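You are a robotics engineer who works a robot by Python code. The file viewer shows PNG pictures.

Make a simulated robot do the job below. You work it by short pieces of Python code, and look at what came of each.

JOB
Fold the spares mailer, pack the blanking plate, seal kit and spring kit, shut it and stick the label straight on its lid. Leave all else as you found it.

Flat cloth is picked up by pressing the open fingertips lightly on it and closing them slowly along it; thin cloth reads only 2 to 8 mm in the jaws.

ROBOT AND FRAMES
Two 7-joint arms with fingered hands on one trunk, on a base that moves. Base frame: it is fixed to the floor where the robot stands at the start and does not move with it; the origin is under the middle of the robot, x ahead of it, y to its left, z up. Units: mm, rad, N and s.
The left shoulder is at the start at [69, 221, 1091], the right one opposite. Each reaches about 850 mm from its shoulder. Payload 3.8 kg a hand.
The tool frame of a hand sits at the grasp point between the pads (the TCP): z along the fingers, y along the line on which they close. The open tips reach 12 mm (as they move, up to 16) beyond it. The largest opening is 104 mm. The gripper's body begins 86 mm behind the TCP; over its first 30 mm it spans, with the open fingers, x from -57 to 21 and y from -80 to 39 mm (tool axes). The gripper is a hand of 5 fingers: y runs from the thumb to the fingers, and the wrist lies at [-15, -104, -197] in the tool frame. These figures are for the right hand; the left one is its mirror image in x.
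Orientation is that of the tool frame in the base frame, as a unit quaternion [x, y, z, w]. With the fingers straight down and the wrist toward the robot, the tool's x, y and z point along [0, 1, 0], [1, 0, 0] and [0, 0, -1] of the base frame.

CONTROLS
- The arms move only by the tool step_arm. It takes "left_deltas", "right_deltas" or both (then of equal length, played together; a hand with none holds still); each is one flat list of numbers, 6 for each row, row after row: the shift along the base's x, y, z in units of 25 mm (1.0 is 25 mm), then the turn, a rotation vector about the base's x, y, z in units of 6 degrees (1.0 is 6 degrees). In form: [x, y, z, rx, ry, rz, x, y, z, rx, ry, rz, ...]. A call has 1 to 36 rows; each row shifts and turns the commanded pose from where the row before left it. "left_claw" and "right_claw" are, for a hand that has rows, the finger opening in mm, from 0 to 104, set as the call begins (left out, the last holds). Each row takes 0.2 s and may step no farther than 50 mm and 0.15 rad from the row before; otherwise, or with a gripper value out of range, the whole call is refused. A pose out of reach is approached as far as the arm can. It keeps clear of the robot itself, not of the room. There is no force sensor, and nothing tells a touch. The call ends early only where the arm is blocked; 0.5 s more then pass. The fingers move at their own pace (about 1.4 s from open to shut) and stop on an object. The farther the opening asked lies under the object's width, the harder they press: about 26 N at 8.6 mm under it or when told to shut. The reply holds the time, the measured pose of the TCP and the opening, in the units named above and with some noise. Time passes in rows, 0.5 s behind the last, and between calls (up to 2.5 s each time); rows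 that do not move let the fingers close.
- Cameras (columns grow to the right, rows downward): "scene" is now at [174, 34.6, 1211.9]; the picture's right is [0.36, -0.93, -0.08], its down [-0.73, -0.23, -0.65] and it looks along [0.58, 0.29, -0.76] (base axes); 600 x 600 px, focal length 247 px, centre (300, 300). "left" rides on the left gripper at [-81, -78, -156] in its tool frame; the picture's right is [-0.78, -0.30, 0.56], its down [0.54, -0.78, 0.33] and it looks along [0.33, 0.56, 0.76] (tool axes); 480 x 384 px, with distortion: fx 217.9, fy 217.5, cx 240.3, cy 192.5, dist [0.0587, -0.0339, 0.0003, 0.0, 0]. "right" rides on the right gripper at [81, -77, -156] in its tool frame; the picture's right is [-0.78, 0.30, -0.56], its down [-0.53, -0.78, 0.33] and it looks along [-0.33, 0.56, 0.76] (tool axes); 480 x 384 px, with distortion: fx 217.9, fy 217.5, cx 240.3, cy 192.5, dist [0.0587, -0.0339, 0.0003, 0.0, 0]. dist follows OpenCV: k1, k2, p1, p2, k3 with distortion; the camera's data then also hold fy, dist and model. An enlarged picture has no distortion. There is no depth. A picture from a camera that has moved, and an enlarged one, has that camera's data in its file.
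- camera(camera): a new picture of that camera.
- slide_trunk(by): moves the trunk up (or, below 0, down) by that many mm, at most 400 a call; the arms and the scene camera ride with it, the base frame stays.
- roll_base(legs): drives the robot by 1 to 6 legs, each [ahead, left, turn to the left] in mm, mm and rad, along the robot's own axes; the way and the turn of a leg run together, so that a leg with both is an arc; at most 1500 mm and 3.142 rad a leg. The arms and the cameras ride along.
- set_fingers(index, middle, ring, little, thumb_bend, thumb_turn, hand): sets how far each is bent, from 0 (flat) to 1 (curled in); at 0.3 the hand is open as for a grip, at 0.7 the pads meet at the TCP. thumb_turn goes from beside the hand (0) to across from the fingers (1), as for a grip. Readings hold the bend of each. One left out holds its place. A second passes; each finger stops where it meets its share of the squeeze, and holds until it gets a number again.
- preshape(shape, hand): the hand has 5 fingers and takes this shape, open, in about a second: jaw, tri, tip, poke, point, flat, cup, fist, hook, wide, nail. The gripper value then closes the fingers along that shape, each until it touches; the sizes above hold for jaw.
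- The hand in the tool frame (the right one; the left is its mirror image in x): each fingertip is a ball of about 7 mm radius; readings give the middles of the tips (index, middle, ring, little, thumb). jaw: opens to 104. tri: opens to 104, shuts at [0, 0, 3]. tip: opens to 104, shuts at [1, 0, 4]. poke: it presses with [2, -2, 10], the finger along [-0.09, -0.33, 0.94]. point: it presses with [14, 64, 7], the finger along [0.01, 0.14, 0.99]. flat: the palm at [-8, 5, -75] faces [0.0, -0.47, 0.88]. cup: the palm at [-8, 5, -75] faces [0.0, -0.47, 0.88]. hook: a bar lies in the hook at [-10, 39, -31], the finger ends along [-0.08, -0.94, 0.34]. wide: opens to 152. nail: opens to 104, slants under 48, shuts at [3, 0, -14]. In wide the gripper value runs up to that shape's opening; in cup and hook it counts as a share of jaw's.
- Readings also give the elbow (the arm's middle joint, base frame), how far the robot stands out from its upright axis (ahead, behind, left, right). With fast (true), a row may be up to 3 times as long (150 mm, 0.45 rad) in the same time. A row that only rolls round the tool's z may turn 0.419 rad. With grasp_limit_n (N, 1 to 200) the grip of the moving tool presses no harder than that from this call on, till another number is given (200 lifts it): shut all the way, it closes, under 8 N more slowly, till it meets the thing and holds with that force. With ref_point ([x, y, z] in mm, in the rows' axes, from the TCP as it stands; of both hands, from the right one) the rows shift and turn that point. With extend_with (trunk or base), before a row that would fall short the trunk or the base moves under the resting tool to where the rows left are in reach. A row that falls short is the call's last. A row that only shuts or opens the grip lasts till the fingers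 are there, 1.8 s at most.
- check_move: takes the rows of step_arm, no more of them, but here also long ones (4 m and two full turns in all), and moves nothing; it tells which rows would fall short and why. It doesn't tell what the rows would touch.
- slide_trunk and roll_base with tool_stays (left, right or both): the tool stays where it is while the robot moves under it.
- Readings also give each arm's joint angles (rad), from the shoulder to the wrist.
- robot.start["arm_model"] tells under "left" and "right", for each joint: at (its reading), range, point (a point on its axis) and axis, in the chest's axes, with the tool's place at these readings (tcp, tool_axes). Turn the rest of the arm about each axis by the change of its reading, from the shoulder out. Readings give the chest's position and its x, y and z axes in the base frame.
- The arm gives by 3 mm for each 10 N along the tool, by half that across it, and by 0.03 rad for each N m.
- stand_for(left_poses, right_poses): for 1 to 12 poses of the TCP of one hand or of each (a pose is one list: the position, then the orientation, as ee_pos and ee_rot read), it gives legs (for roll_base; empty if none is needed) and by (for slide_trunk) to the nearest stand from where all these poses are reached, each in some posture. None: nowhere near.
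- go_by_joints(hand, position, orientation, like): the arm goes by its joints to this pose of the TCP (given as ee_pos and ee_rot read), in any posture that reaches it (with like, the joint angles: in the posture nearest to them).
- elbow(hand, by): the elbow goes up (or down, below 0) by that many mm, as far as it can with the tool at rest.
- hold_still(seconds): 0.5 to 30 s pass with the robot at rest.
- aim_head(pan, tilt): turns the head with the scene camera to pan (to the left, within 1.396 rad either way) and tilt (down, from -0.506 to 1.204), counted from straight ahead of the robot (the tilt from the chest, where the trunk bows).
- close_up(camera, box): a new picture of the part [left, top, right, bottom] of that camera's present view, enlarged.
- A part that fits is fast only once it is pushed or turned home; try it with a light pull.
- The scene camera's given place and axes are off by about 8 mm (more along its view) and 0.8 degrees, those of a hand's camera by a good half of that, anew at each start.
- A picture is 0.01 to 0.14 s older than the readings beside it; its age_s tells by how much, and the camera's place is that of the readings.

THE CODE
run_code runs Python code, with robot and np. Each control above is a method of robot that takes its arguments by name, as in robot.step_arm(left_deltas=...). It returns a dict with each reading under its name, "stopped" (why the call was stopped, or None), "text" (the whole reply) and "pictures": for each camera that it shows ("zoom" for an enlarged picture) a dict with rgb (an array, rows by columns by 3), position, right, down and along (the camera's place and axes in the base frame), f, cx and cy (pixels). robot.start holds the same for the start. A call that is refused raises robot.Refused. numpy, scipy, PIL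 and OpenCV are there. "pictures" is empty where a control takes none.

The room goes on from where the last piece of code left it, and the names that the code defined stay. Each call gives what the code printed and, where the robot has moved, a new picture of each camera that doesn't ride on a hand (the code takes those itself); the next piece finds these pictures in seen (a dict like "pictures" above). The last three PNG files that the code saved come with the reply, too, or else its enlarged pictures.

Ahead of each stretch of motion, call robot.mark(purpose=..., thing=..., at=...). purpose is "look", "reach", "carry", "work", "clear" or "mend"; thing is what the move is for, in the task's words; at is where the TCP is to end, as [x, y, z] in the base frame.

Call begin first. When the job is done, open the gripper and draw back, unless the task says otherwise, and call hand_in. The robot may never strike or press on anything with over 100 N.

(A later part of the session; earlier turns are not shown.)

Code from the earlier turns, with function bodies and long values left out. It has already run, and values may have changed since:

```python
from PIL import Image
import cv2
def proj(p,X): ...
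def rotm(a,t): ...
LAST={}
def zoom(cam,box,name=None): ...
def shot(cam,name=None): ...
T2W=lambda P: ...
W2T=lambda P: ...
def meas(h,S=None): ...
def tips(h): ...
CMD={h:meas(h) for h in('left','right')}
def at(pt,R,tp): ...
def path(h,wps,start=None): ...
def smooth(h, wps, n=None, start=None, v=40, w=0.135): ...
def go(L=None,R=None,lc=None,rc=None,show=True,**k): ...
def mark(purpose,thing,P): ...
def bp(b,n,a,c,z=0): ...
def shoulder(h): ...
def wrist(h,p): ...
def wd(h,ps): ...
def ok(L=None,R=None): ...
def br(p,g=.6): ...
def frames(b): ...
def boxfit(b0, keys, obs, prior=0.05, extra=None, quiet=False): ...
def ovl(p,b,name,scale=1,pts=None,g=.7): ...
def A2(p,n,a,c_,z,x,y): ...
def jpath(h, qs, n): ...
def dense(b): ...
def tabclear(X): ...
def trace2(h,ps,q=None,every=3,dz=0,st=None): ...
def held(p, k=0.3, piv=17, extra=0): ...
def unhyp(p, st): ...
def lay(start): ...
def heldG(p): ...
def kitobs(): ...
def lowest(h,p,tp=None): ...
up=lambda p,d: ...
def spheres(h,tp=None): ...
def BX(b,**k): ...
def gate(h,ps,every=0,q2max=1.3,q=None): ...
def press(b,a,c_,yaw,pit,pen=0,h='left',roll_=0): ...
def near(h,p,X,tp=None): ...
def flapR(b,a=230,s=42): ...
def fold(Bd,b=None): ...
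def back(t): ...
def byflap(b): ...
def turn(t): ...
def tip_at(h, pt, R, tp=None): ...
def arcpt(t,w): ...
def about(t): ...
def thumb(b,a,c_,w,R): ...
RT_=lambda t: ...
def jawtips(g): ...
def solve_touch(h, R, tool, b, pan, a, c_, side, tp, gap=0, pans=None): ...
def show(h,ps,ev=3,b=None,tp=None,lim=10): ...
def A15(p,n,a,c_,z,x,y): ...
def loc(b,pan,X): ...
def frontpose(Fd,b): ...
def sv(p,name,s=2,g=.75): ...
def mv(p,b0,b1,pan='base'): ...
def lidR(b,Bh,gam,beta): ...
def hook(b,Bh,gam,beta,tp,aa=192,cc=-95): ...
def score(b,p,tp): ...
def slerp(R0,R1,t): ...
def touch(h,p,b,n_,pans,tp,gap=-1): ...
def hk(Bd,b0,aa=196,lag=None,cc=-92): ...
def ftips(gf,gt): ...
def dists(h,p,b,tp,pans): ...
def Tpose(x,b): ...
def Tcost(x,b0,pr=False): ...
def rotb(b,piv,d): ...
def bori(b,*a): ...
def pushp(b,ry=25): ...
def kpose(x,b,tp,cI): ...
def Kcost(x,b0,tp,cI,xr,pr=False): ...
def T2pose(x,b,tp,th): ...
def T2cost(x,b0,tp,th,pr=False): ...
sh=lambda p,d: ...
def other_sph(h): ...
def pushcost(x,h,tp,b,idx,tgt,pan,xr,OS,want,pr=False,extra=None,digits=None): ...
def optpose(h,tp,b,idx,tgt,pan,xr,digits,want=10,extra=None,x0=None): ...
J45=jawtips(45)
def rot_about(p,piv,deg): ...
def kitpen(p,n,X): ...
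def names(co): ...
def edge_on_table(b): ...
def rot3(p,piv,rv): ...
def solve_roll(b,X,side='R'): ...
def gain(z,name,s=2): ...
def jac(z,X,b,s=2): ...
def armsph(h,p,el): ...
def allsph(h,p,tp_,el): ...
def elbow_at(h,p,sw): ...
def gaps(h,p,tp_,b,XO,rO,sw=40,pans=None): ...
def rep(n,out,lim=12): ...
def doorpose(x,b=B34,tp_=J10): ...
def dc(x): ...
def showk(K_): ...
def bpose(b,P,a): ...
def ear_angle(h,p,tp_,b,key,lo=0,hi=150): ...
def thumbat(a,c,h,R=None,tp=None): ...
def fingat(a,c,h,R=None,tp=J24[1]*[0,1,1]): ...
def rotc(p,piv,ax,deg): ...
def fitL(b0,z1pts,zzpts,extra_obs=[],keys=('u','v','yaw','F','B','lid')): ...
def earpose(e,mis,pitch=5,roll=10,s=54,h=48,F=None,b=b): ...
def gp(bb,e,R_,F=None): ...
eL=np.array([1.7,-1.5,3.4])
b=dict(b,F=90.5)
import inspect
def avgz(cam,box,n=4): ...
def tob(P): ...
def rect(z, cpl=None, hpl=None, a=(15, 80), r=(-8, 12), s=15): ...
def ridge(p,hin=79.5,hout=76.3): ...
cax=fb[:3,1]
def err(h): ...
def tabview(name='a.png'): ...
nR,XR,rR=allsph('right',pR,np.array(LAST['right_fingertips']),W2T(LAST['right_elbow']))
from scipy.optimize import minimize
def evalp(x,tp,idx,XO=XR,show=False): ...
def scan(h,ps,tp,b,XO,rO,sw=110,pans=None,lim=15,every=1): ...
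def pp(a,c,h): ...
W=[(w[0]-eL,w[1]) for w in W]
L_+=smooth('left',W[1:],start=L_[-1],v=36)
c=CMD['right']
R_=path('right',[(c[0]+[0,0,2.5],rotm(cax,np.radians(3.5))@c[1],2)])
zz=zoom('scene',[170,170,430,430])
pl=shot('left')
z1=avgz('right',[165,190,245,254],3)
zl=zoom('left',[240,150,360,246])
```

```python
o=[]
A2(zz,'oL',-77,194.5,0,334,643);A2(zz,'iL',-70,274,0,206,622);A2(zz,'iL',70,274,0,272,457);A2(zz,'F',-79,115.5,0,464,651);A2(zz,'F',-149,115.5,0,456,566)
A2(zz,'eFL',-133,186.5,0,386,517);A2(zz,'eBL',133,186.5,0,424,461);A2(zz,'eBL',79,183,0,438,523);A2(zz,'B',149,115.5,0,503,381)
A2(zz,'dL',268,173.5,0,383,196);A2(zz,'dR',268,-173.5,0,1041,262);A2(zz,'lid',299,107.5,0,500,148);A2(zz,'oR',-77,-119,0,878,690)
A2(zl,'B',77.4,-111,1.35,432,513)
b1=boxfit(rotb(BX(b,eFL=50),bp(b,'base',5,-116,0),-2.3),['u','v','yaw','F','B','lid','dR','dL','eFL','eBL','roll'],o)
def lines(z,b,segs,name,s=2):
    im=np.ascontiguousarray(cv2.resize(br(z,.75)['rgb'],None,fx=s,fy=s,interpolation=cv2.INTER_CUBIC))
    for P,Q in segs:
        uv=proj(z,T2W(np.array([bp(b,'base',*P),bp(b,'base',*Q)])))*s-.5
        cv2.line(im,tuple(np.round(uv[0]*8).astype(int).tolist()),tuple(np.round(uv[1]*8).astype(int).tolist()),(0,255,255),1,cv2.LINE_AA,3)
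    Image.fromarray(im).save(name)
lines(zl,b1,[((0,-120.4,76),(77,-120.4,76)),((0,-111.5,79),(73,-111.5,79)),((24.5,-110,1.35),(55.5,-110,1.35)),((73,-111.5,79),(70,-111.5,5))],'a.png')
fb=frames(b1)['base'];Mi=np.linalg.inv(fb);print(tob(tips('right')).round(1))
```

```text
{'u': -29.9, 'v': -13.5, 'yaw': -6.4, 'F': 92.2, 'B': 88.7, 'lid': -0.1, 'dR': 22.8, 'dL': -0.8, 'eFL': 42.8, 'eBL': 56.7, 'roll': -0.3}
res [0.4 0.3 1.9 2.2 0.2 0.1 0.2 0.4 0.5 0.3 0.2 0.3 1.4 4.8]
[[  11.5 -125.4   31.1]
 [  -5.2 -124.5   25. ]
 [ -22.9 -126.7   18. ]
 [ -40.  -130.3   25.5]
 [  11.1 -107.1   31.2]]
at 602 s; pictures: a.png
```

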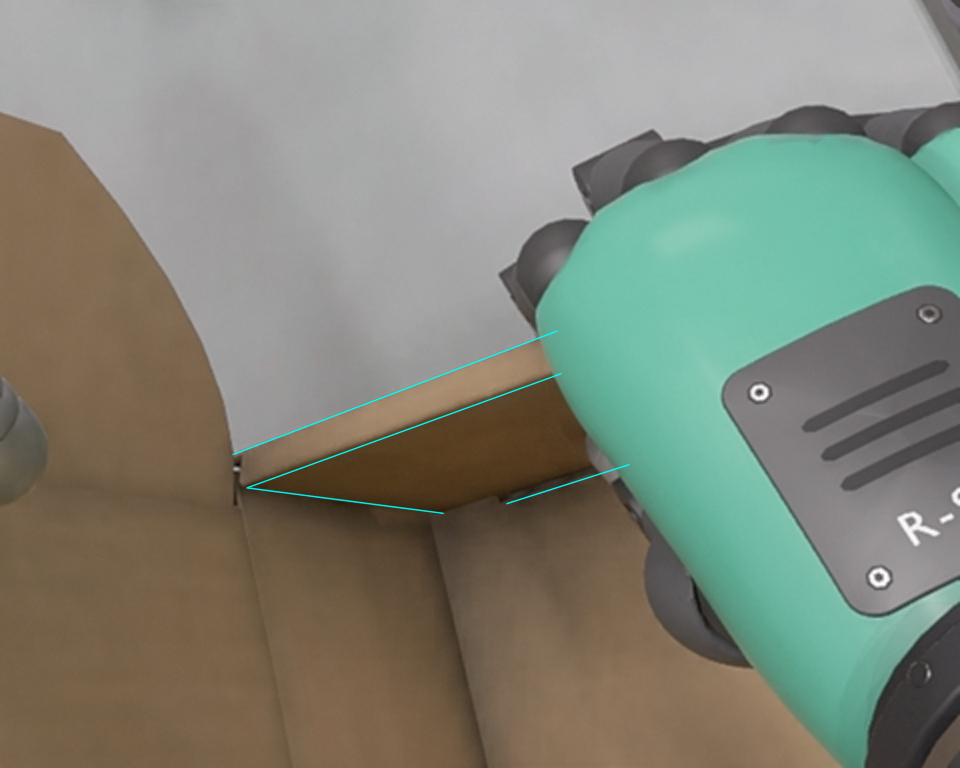

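```python
b=b1;pR=meas('right');nR,XR,rR=allsph('right',pR,np.array(LAST['right_fingertips']),W2T(LAST['right_elbow']))
tl=np.array([-5.5,29.9,3.8]);Rp=bori(b,-73,-4,13)
eL=meas('left')[0]-CMD['left'][0]
W=[pp(12,-111,190),pp(16,-113,130),pp(16,-113.3,94)]
L_=smooth('left',[(w[0]-eL,w[1]) for w in W],v=30)
scan('left',[(p[0]+eL,p[1]) for p in L_]+[pp(16,-113.3,84)],J45,b,XR,rR,pans=['lid','dR','B','tuck','sR'],lim=20)
ok(L_,None);go(L_,None,show=False)
err('left');print(tob(tips('left')).round(1))
zl=zoom('left',[200,150,320,246]);lines(zl,b,[((0,-120.4,76),(77,-120.4,76)),((0,-111.5,79),(73,-111.5,79)),((16,-113.3,79),(16,-113.3,100))],'a.png')
zz=zoom('scene',[280,220,410,350]);sv(zz,'b.png',1.5)
zr=shot('right');sv(zr,'c.png',2)
```

```text
0 [  6. -75. 212.] [-79.  -4.  13.] 554.0 {}
1 [  9. -82. 187.] [-79.  -4.  13.] 560.0 {'lid': ('little', 17.7), 'dR': ('little', 15.5), 'tuck': ('little', 19.1)}
2 [ 11. -83. 159.] [-79.  -4.  13.] 564.0 {'lid': ('little', 14.7), 'dR': ('little', 8.1)}
3 [ 12. -84. 130.] [-79.  -4.  13.] 569.0 {'lid': ('little', 13.1), 'dR': ('little', 6.5)}
4 [ 12. -84. 101.] [-79.  -4.  13.] 573.0 {'lid': ('little', 12.4), 'dR': ('little', 5.7), 'sR': ('indextip', 7.1), 'other': ('index', 12.9)}
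5 [ 12. -84.  91.] [-79.  -4.  13.] 575.0 {'lid': ('little', 12.2), 'dR': ('little', 5.5), 'sR': ('indextip', -2.8), 'other': ('index', 9.6)}
check 5 rows: every row is in reach
left fingertips at the last pose, as now bent (base frame): [[682.0, -164.0, 944.0], [696.0, -156.0, 948.0], [710.0, -149.0, 956.0], [721.0, -146.0, 971.0], [657.0, -109.0, 950.0]]
left TCP [-28.3 -94.6 102.3] ypr [-79.4  -3.5  13. ] err [-0.3 -0.3  3.7] rot err (u,v,w) [-0.5 -0.1 -0. ] w 45.2
[[  14.9 -110.6   93.5]
 [  29.8 -106.2   97. ]
 [  46.1 -101.6  105.1]
 [  56.8 -102.1  119.7]
 [   1.8  -51.1   99.7]]
at 603 s; pictures: scene, a.png, b.png, c.png
```

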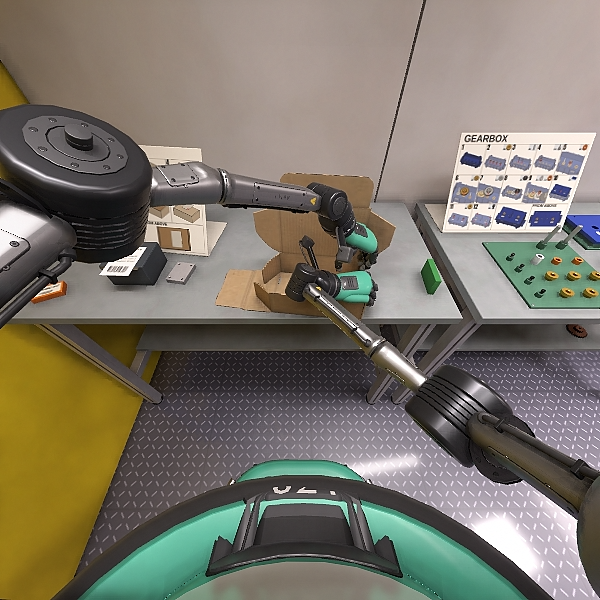

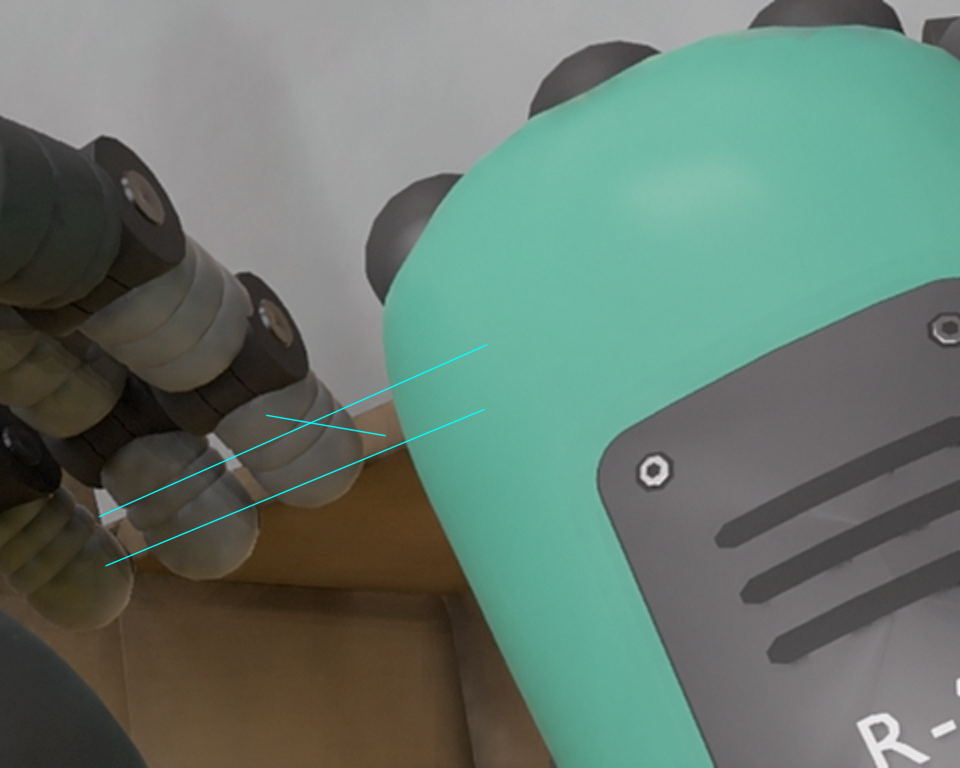

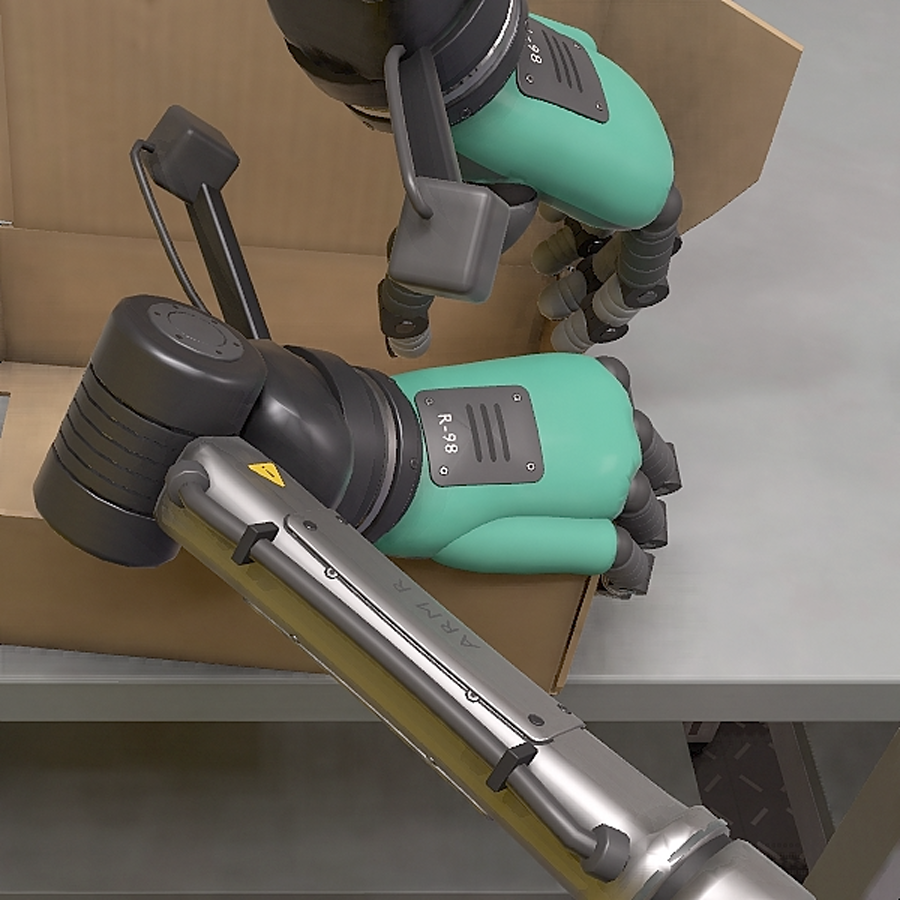

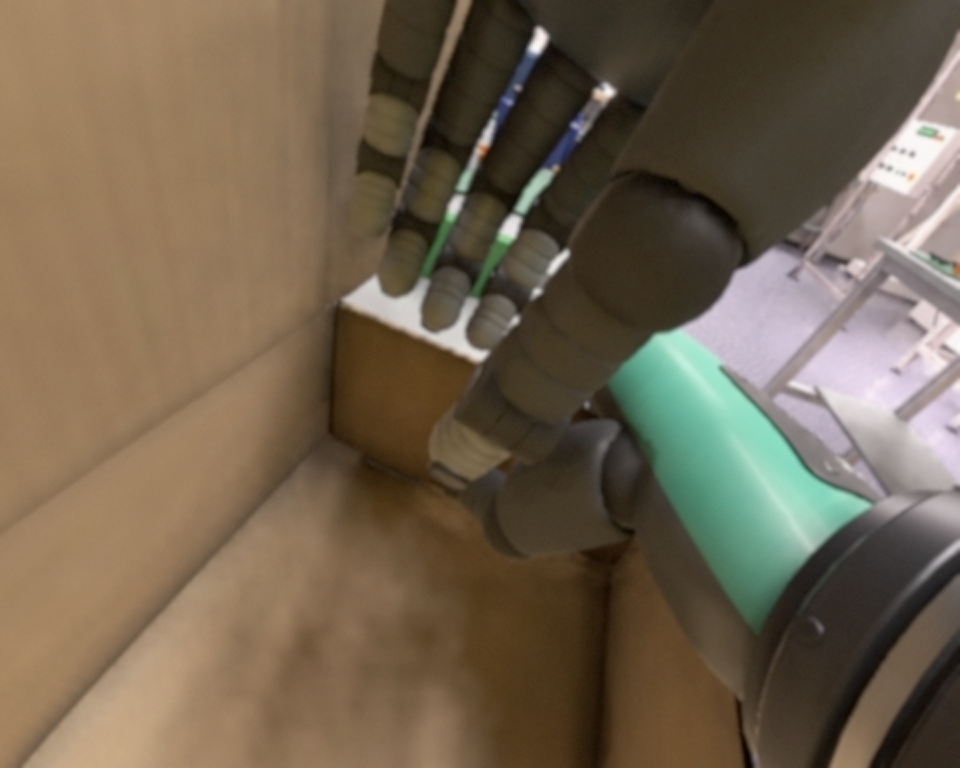

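```python
c=CMD['left'];d=fb[:3,:3]@[1,-2.7,0]
L_=path('left',[(c[0]+d+[0,0,-4],c[1],1),(c[0]+d+[0,0,-17],c[1],3)])
mark('work','mailer: press the right wall top down',pp(16,-113.3,84)[0])
go(L_,None,show=False)
err('left');err('right');print(LAST['left_bend'],LAST['left_fingertips']);print(tob(tips('left')).round(1))
z1=avgz('right',[165,190,245,254],3);Image.fromarray(rect(z1,hpl=1.35,r=(-128,-100))[::-1]).save('a.png')
zr=zoom('right',[160,120,310,240]);gain(zr,'c.png',2)
```

```text
left TCP [ -27.2 -102.3   94. ] ypr [-79.1  -2.4  13.2] err [ 0.  -5.2 12.4] rot err (u,v,w) [-1.5 -0.5  0.2] w 44.5
right TCP [ -40.4 -126.    29.6] ypr [-90.6  19.2  24.3] err [ 2.6  0.4 10. ] rot err (u,v,w) [-0.9  0.1  0.7] w 11.3
[0.54, 0.53, 0.53, 0.53, 0.52, 1.0] [[-5.1, 28.7, 2.8], [10.4, 29.9, 3.9], [28.7, 29.7, -0.2], [41.9, 32.3, -12.3], [-0.3, -31.1, 2.7]]
[[  16.8 -117.    86.8]
 [  31.9 -113.7   89.2]
 [  48.  -108.8   97.4]
 [  58.6 -109.   112.1]
 [   3.6  -58.6   90.8]]
at 604 s; pictures: scene, a.png, c.png
```

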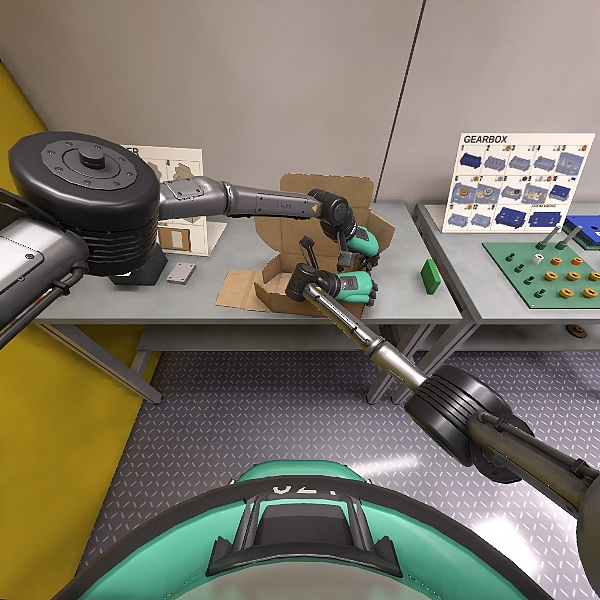

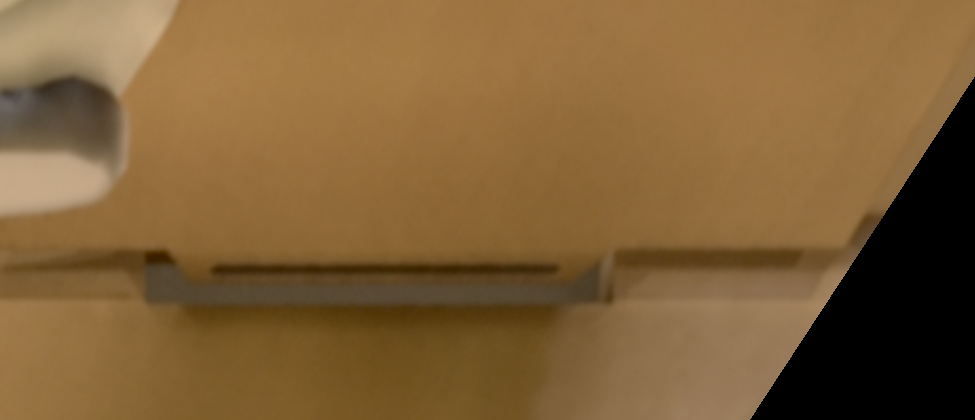

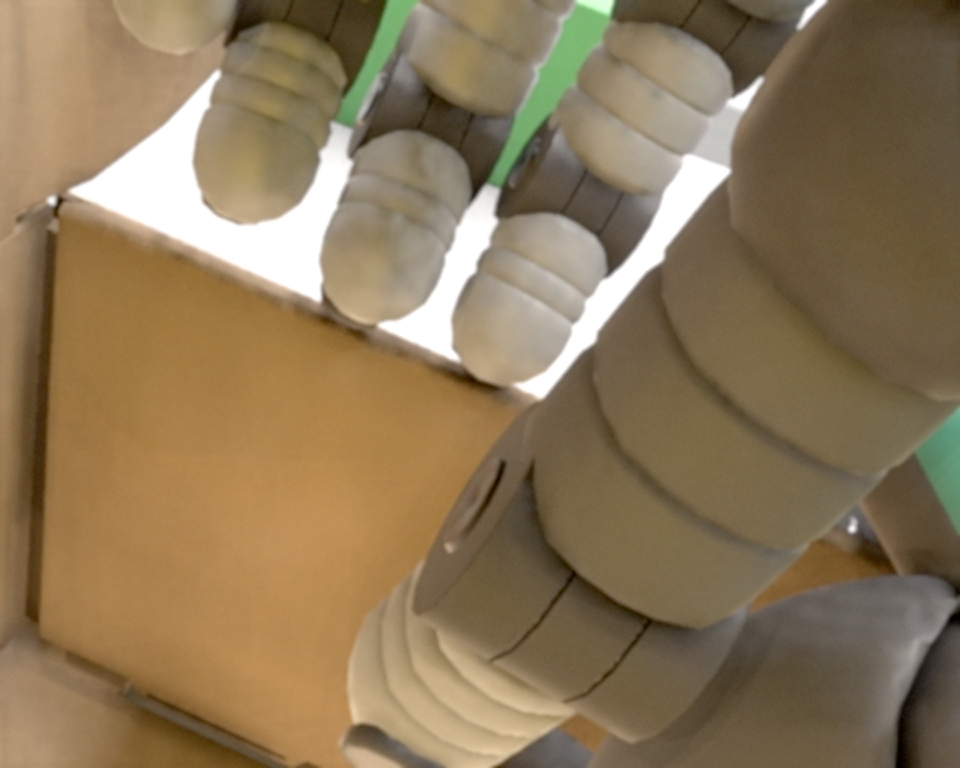

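```python
c=CMD['left'];cx=fb[:3,1]
L_=path('left',[(c[0]+cx*2.5+[0,0,9],c[1],1),(c[0]+cx*3.5+[0,0,9],c[1],1),(c[0]+cx*8+[0,0,0],c[1],3)])
go(L_,None,show=False)
def st():
    err('left');err('right');print(LAST['left_bend'],LAST['left_fingertips']);print(tob(tips('left')).round(1)[:3])
    z1=avgz('right',[165,190,245,254],3);Image.fromarray(rect(z1,hpl=1.35,r=(-128,-100))[::-1]).save('a.png')
    zr=zoom('right',[160,120,310,240]);gain(zr,'c.png',2)
st()
```

```text
left TCP [-28.8 -95.5  94.9] ypr [-79.4  -2.3  13.1] err [-2.4 -6.4 13.3] rot err (u,v,w) [-1.7 -0.4 -0. ] w 46.9
right TCP [ -40.4 -126.    29.6] ypr [-90.6  19.2  24.3] err [ 2.6  0.4 10. ] rot err (u,v,w) [-0.9  0.1  0.7] w 11.3
[0.5, 0.53, 0.53, 0.53, 0.53, 1.0] [[-6.6, 32.9, 4.4], [10.4, 29.9, 3.9], [28.7, 29.7, -0.2], [41.9, 32.3, -12.3], [-0.3, -31.1, 2.7]]
[[  14.5 -114.7   85.7]
 [  29.4 -107.2   90.2]
 [  45.6 -102.4   98.4]]
at 606 s; pictures: scene, a.png, c.png
```

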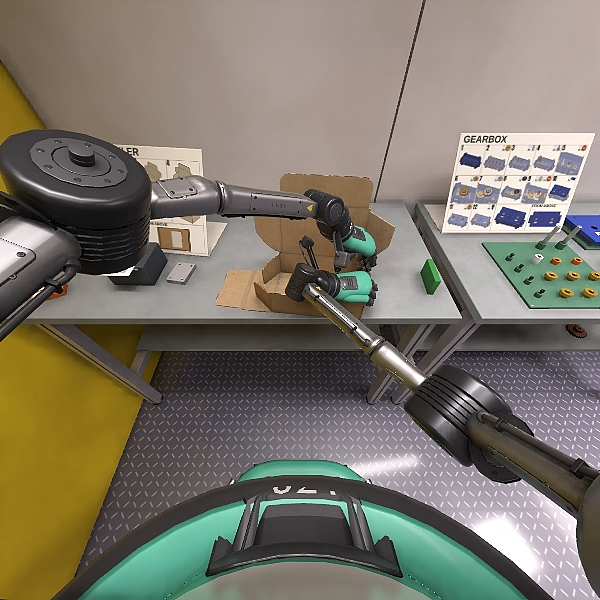

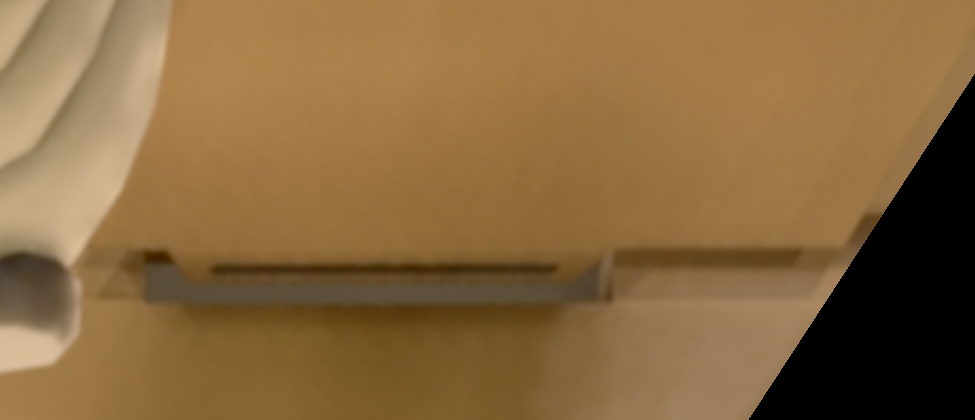

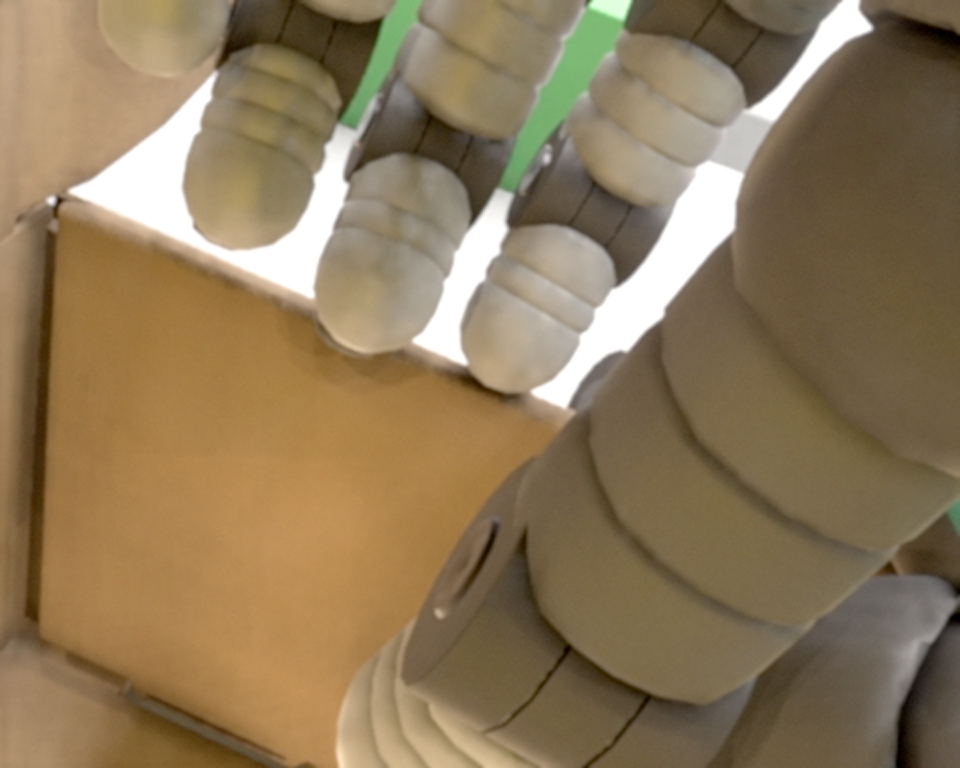

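```python
c=CMD['right']
R_=path('right',[(c[0]+[0,0,5],c[1],2),(c[0]+[0,0,5],c[1],1)])
go(None,R_,rc=0,grasp_limit_n=12,show=False)
st();print(LAST['right_bend'],LAST['right_fingertips'])
```

```text
left TCP [-27.7 -97.7  95. ] ypr [-79.7  -2.   13.1] err [-1.4 -8.5 13.4] rot err (u,v,w) [-1.9 -0.5 -0.3] w 45.3
right TCP [ -40.6 -126.4   29.3] ypr [-91.   19.1  24.6] err [2.3 0.1 4.7] rot err (u,v,w) [-0.8 -0.2  0.4] w 12.1
[0.51, 0.53, 0.53, 0.53, 0.53, 1.0] [[-5.7, 30.9, 3.5], [10.4, 29.9, 3.9], [28.7, 29.7, -0.2], [41.9, 32.3, -12.3], [-0.3, -31.1, 2.7]]
[[  15.7 -114.7   87.1]
 [  30.6 -109.3   90.4]
 [  46.8 -104.6   98.6]]
[0.66, 0.69, 0.7, 0.69, 0.66, 0.98] [[5.7, 12.4, 4.1], [-10.4, 10.3, 1.6], [-29.1, 7.3, 0.6], [-42.3, 11.5, -12.4], [9.2, -6.5, 0.3]]
at 607 s; pictures: scene, a.png, c.png
```

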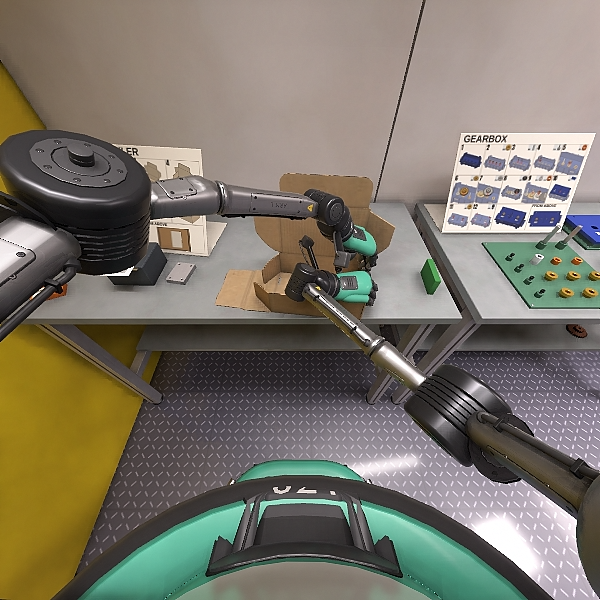

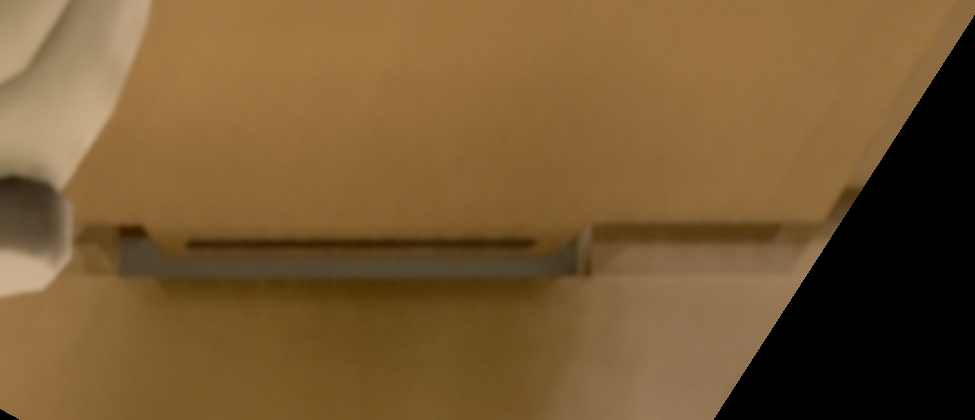

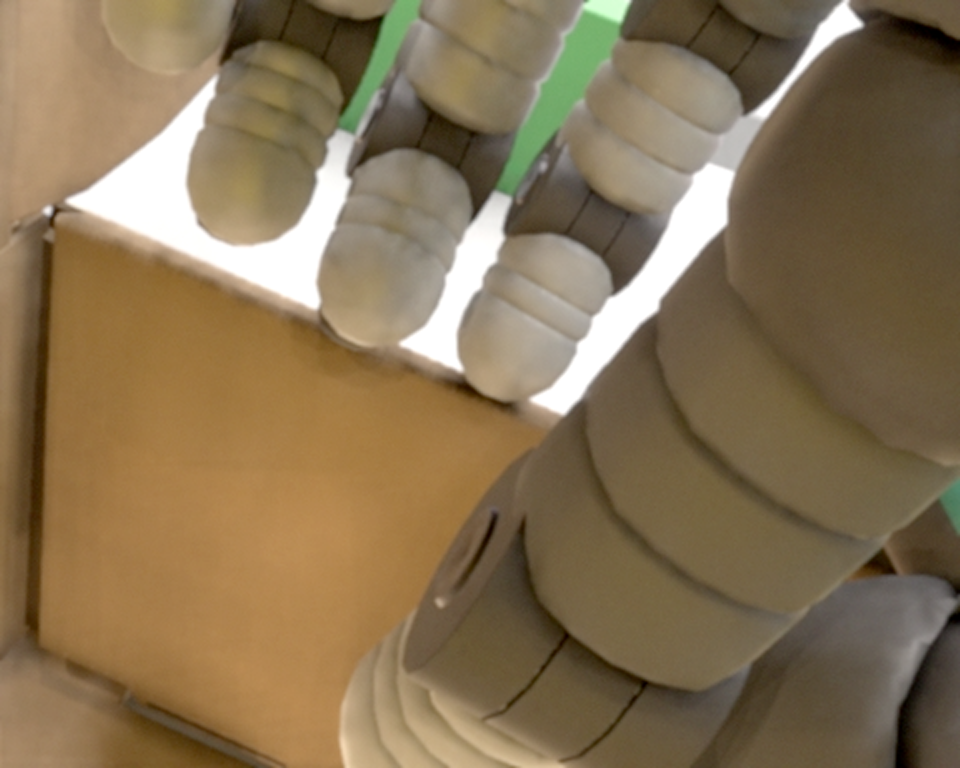

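```python
pR=meas('right');nR,XR,rR=allsph('right',pR,np.array(LAST['right_fingertips']),W2T(LAST['right_elbow']))
def evalt(x,g,show=False):
    a,y,p_,r_=x;tp=jawtips(g);tl=np.array(tp[4])*[-1,1,1]
    P=(fb@np.r_[a,-113,84,1])[:3];p=at(P,bori(b,y,p_,r_),tl)
    n,out=gaps('left',p,tp,b,XR,rR,sw=110,pans=['lid','dR','B','tuck','oR'])
    out['oR']=np.where(np.isin(n,['thumb','thumbtip']),99,out['oR']+4)
    if show: return p,rep(n,out,25),wd('left',[p])[0]
    return sum((np.maximum(12-d,0)**2).max()*(.3 if k=='dR' else 1) for k,d in out.items())+max(np.linalg.norm(wrist('left',p)-shoulder('left'))-605,0)**2+.03*(p_+5)**2+.02*r_**2
for g in(25,45,65):
  for x0 in([20,-73,-4,13],[30,-90,0,20],[35,-110,0,20]):
    s=minimize(evalt,x0,args=(g,),method='Nelder-Mead',options=dict(maxfev=200,initial_simplex=np.array(x0)+np.r_[np.zeros((1,4)),np.eye(4)*8]))
    print(g,s.x.round(),round(s.fun),evalt(s.x,g,show=True)[1:])
zl=avgz('left',[220,185,280,233]);gain(zl,'a.png',2)
zs=avgz('scene',[325,235,385,295]);gain(zs,'b.png',1.5)
```

```text
25 [ 23. -73.  -1.  15.] 142 ({'dR': ('little', -9.4), 'oR': ('middletip', 24.9), 'other': ('thumb', 13.1)}, np.float64(602.0))
25 [ 43. -89. -17.  32.] 30 ({'dR': ('littletip', 8.1), 'other': ('cam', 11.8)}, np.float64(605.0))
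25 [ 32. -96. -17.  28.] 28 ({'dR': ('littletip', 7.6), 'oR': ('indextip', 24.8), 'other': ('indextip', 10.7)}, np.float64(606.0))
45 [ 27. -94.  -7.  24.] 12 ({'dR': ('palm', 11.1), 'other': ('thumb', 11.4)}, np.float64(605.0))
45 [ 27. -94.  -7.  24.] 12 ({'dR': ('palm', 11.1), 'other': ('thumb', 11.4)}, np.float64(605.0))
45 [ 27. -94.  -7.  24.] 12 ({'dR': ('palm', 11.0), 'other': ('thumb', 11.4)}, np.float64(605.0))
65 [ 27. -93.  -3.  24.] 12 ({'dR': ('palm', 11.6), 'other': ('cam', 11.5)}, np.float64(605.0))
65 [ 27. -93.  -3.  24.] 12 ({'dR': ('palm', 11.4), 'other': ('thumb', 11.5)}, np.float64(605.0))
65 [ 27. -93.  -3.  24.] 12 ({'dR': ('palm', 11.4), 'other': ('thumb', 11.5)}, np.float64(605.0))
at 607 s; pictures: a.png, b.png
```

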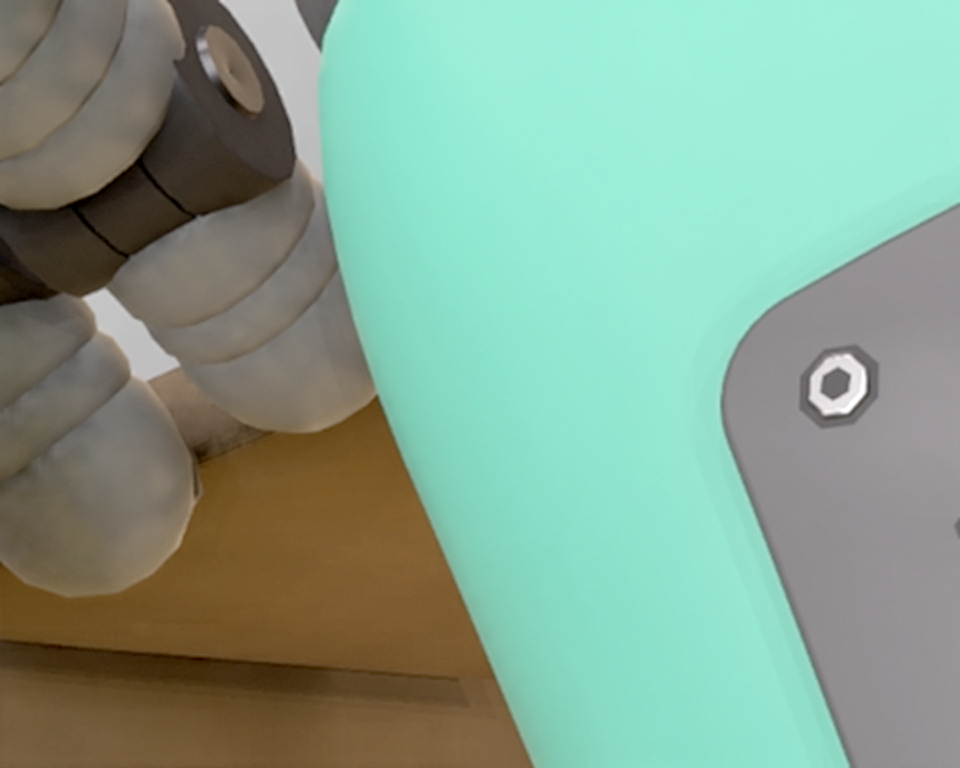

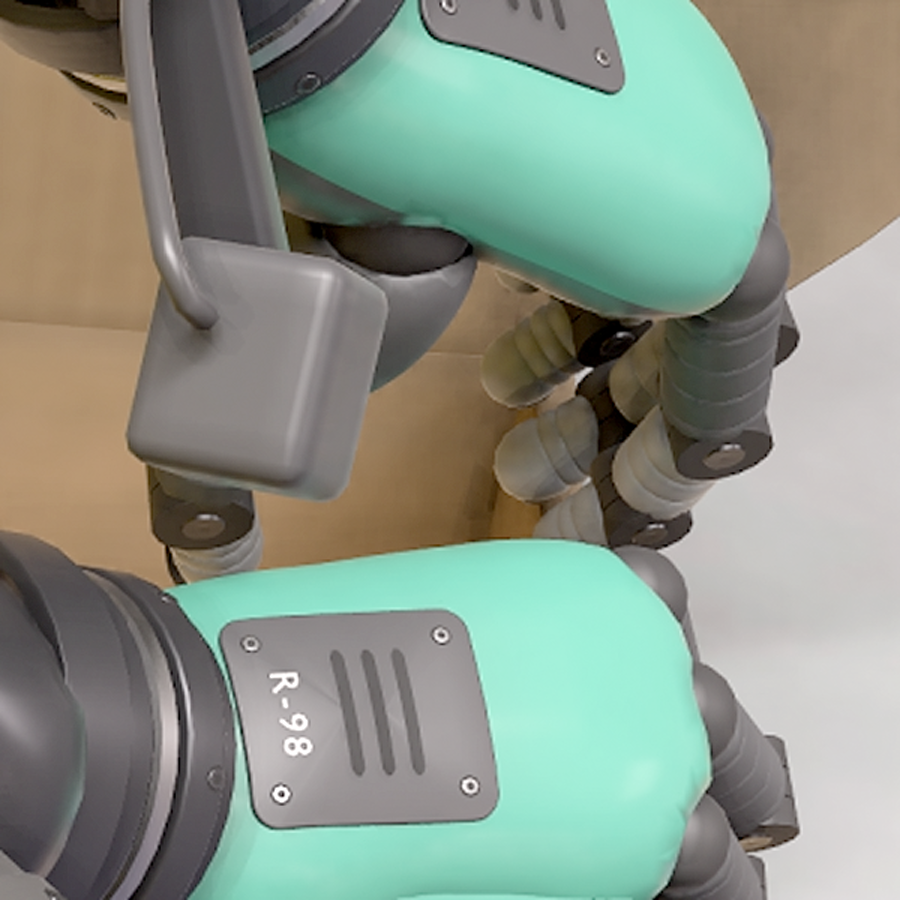

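```python
c=CMD['left']
L_=path('left',[(c[0]+cx*4.5+[0,0,-7],c[1],3)])
go(L_,None,show=False)
st()
```

```text
left TCP [-27.4 -96.8  94.1] ypr [-79.7  -1.   13.1] err [ -1.6 -12.2  19.5] rot err (u,v,w) [-3.  -0.6 -0.3] w 45.9
right TCP [ -40.8 -126.6   29.2] ypr [-91.3  19.1  24.7] err [ 2.1 -0.2  4.6] rot err (u,v,w) [-0.8 -0.2  0.2] w 11.1
[0.51, 0.53, 0.53, 0.53, 0.53, 1.0] [[-5.8, 31.9, 3.9], [10.4, 29.9, 3.9], [28.7, 29.7, -0.2], [41.9, 32.3, -12.3], [-0.3, -31.1, 2.7]]
[[  16.2 -114.9   86.3]
 [  30.8 -108.5   90.1]
 [  47.  -103.6   98.2]]
at 608 s; pictures: scene, a.png, c.png
```

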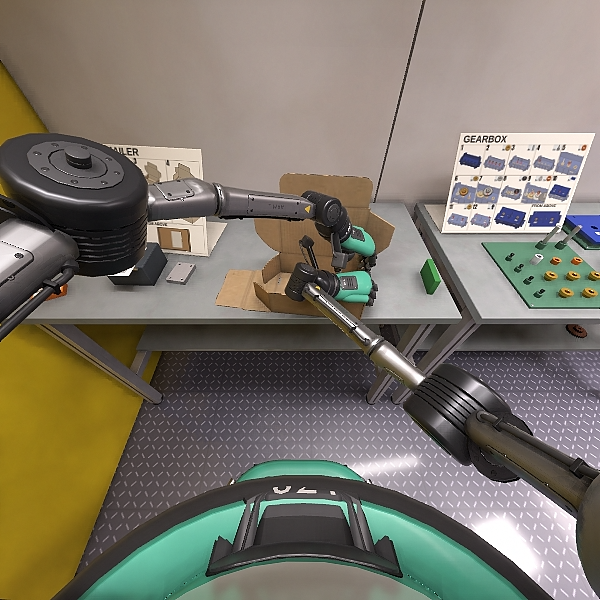

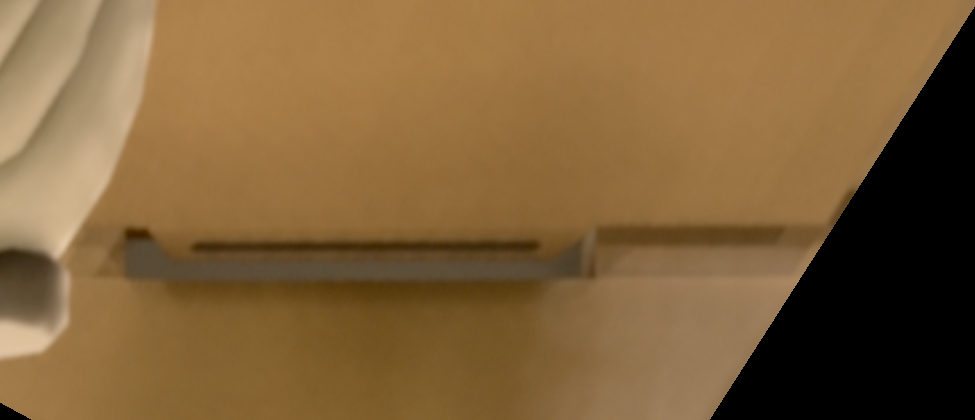

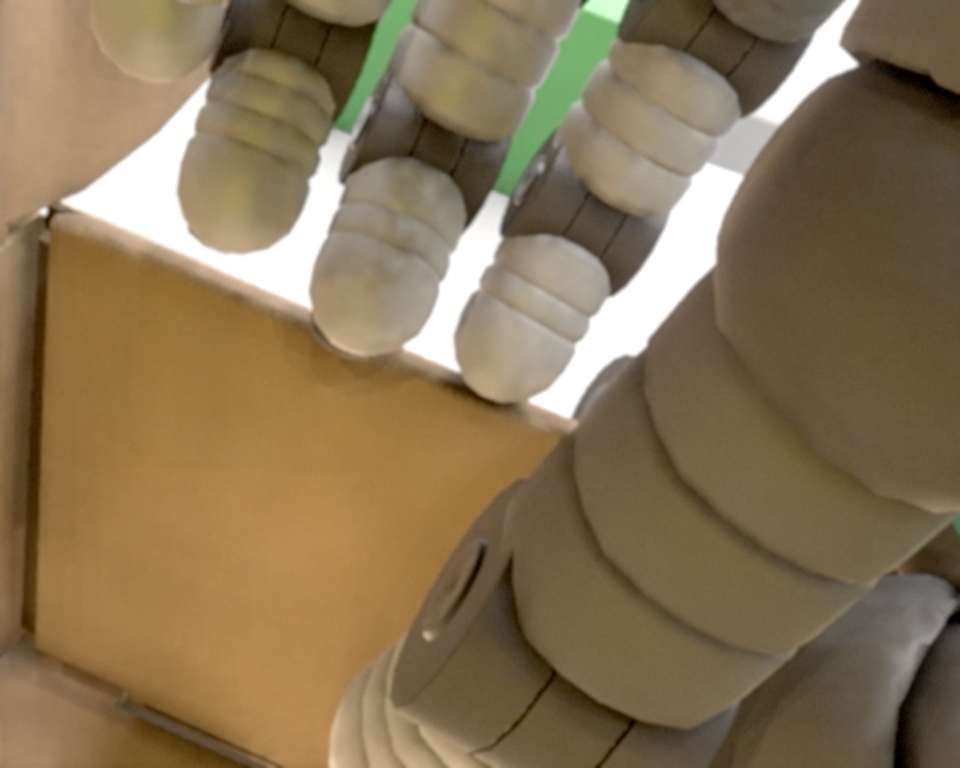

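```python
c=CMD['left'];cr=CMD['right']
L_=path('left',[(c[0]-cx*8.5+[0,0,18],c[1],2)]);R_=path('right',[(cr[0]+[0,0,8.5],cr[1],2)])
go(L_,R_,show=False)
st();import shutil;shutil.copy('a.png','b.png')
go(None,[CMD['right']]*2,rc=17,show=False)
st();print(LAST['right_bend'],tob(tips('right')).round(1))
```

```text
left TCP [-23.6 -93.8  96.5] ypr [-79.6  -3.4  13.3] err [ 3.2 -0.7  3.9] rot err (u,v,w) [-0.5 -0.4 -0.2] w 42.4
right TCP [ -40.  -125.6   31.6] ypr [-91.8  19.4  24.7] err [ 2.9  0.8 -1.5] rot err (u,v,w) [-1.  -0.3 -0.3] w 10.6
[0.55, 0.53, 0.53, 0.53, 0.53, 1.0] [[-5.9, 26.1, 4.3], [10.4, 29.9, 3.9], [28.7, 29.7, -0.2], [41.9, 32.3, -12.3], [-0.3, -31.1, 2.7]]
[[  18.  -105.6   87.3]
 [  34.2 -104.9   91.2]
 [  50.5 -100.4   99.4]]
left TCP [-23.5 -94.   96.5] ypr [-79.6  -3.4  13.3] err [ 3.3 -0.8  3.9] rot err (u,v,w) [-0.5 -0.4 -0.2] w 44.5
right TCP [ -39.5 -126.6   30.4] ypr [-92.   19.4  24.6] err [ 3.5 -0.2 -2.7] rot err (u,v,w) [-1.1 -0.2 -0.6] w 16.7
[0.53, 0.53, 0.53, 0.53, 0.53, 1.0] [[-6.7, 28.6, 3.8], [10.4, 29.9, 3.9], [28.7, 29.7, -0.2], [41.9, 32.3, -12.3], [-0.3, -31.1, 2.7]]
[[  18.  -108.4   87.5]
 [  34.4 -105.1   91.2]
 [  50.6 -100.5   99.4]]
[0.63, 0.67, 0.69, 0.67, 0.63, 0.98] [[  11.6 -128.1   32.3]
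 [  -5.4 -128.4   26.1]
 [ -20.8 -129.3   20.1]
 [ -40.7 -132.    27.5]
 [   9.2 -102.1   26.9]]
at 610 s; pictures: scene, b.png, a.png, c.png
```

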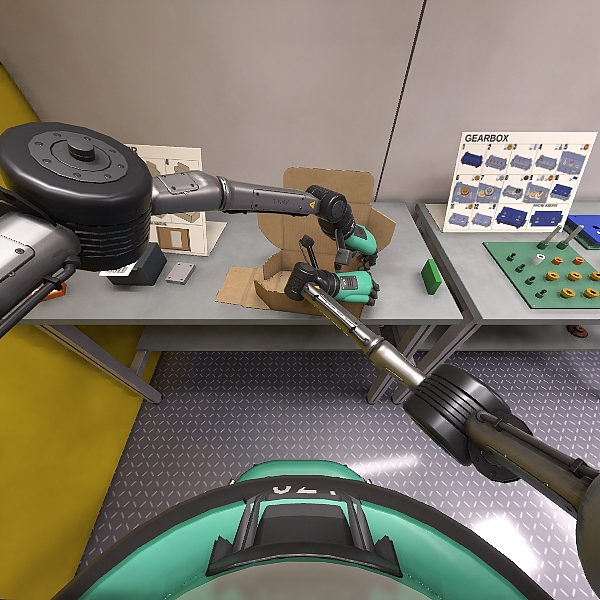

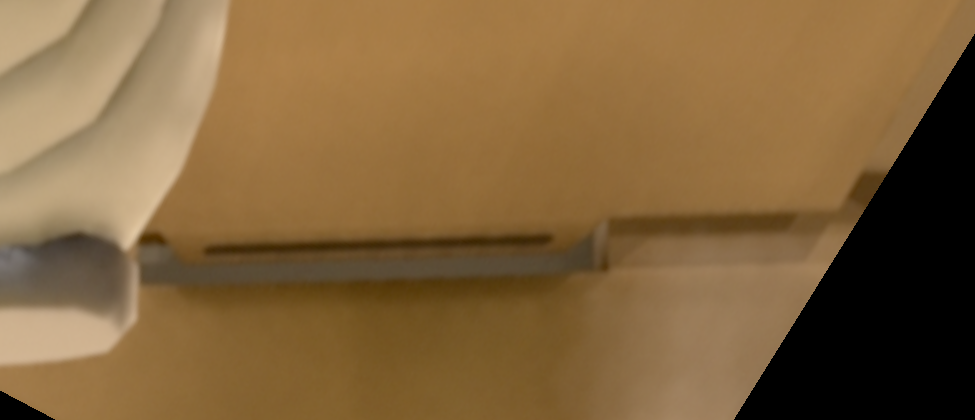

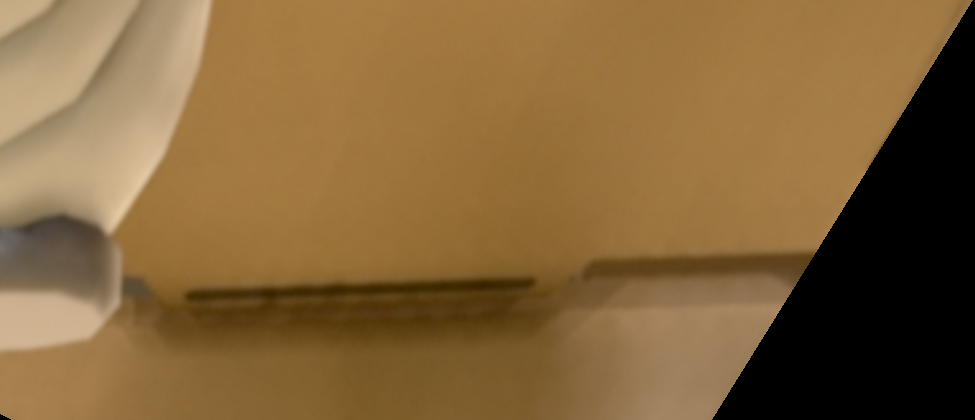

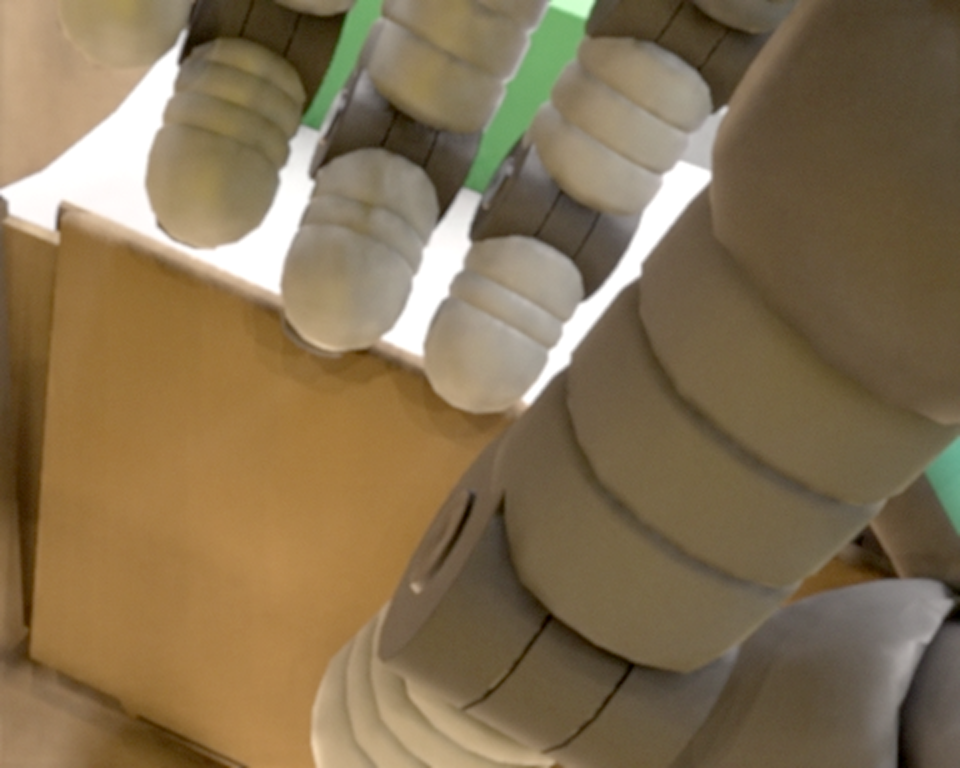

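```python
def totool(z,P,h='left',S=None):
    return P
# tool frame of the left hand at the time of zl: from the camera's own mounting
Rc=np.array([zl['right'],zl['down'],zl['along']]).T
pl_=shot('left');Rn=np.array([pl_['right'],pl_['down'],pl_['along']]).T
zl2=avgz('left',[180,150,300,246]);gain(zl2,'a.png',2)
zs2=avgz('scene',[325,235,385,295]);gain(zs2,'b.png',1.5)
zz=zoom('scene',[170,170,430,430]);sv(zz,'c.png',2)
```

```text
at 610 s; pictures: a.png, b.png, c.png
```

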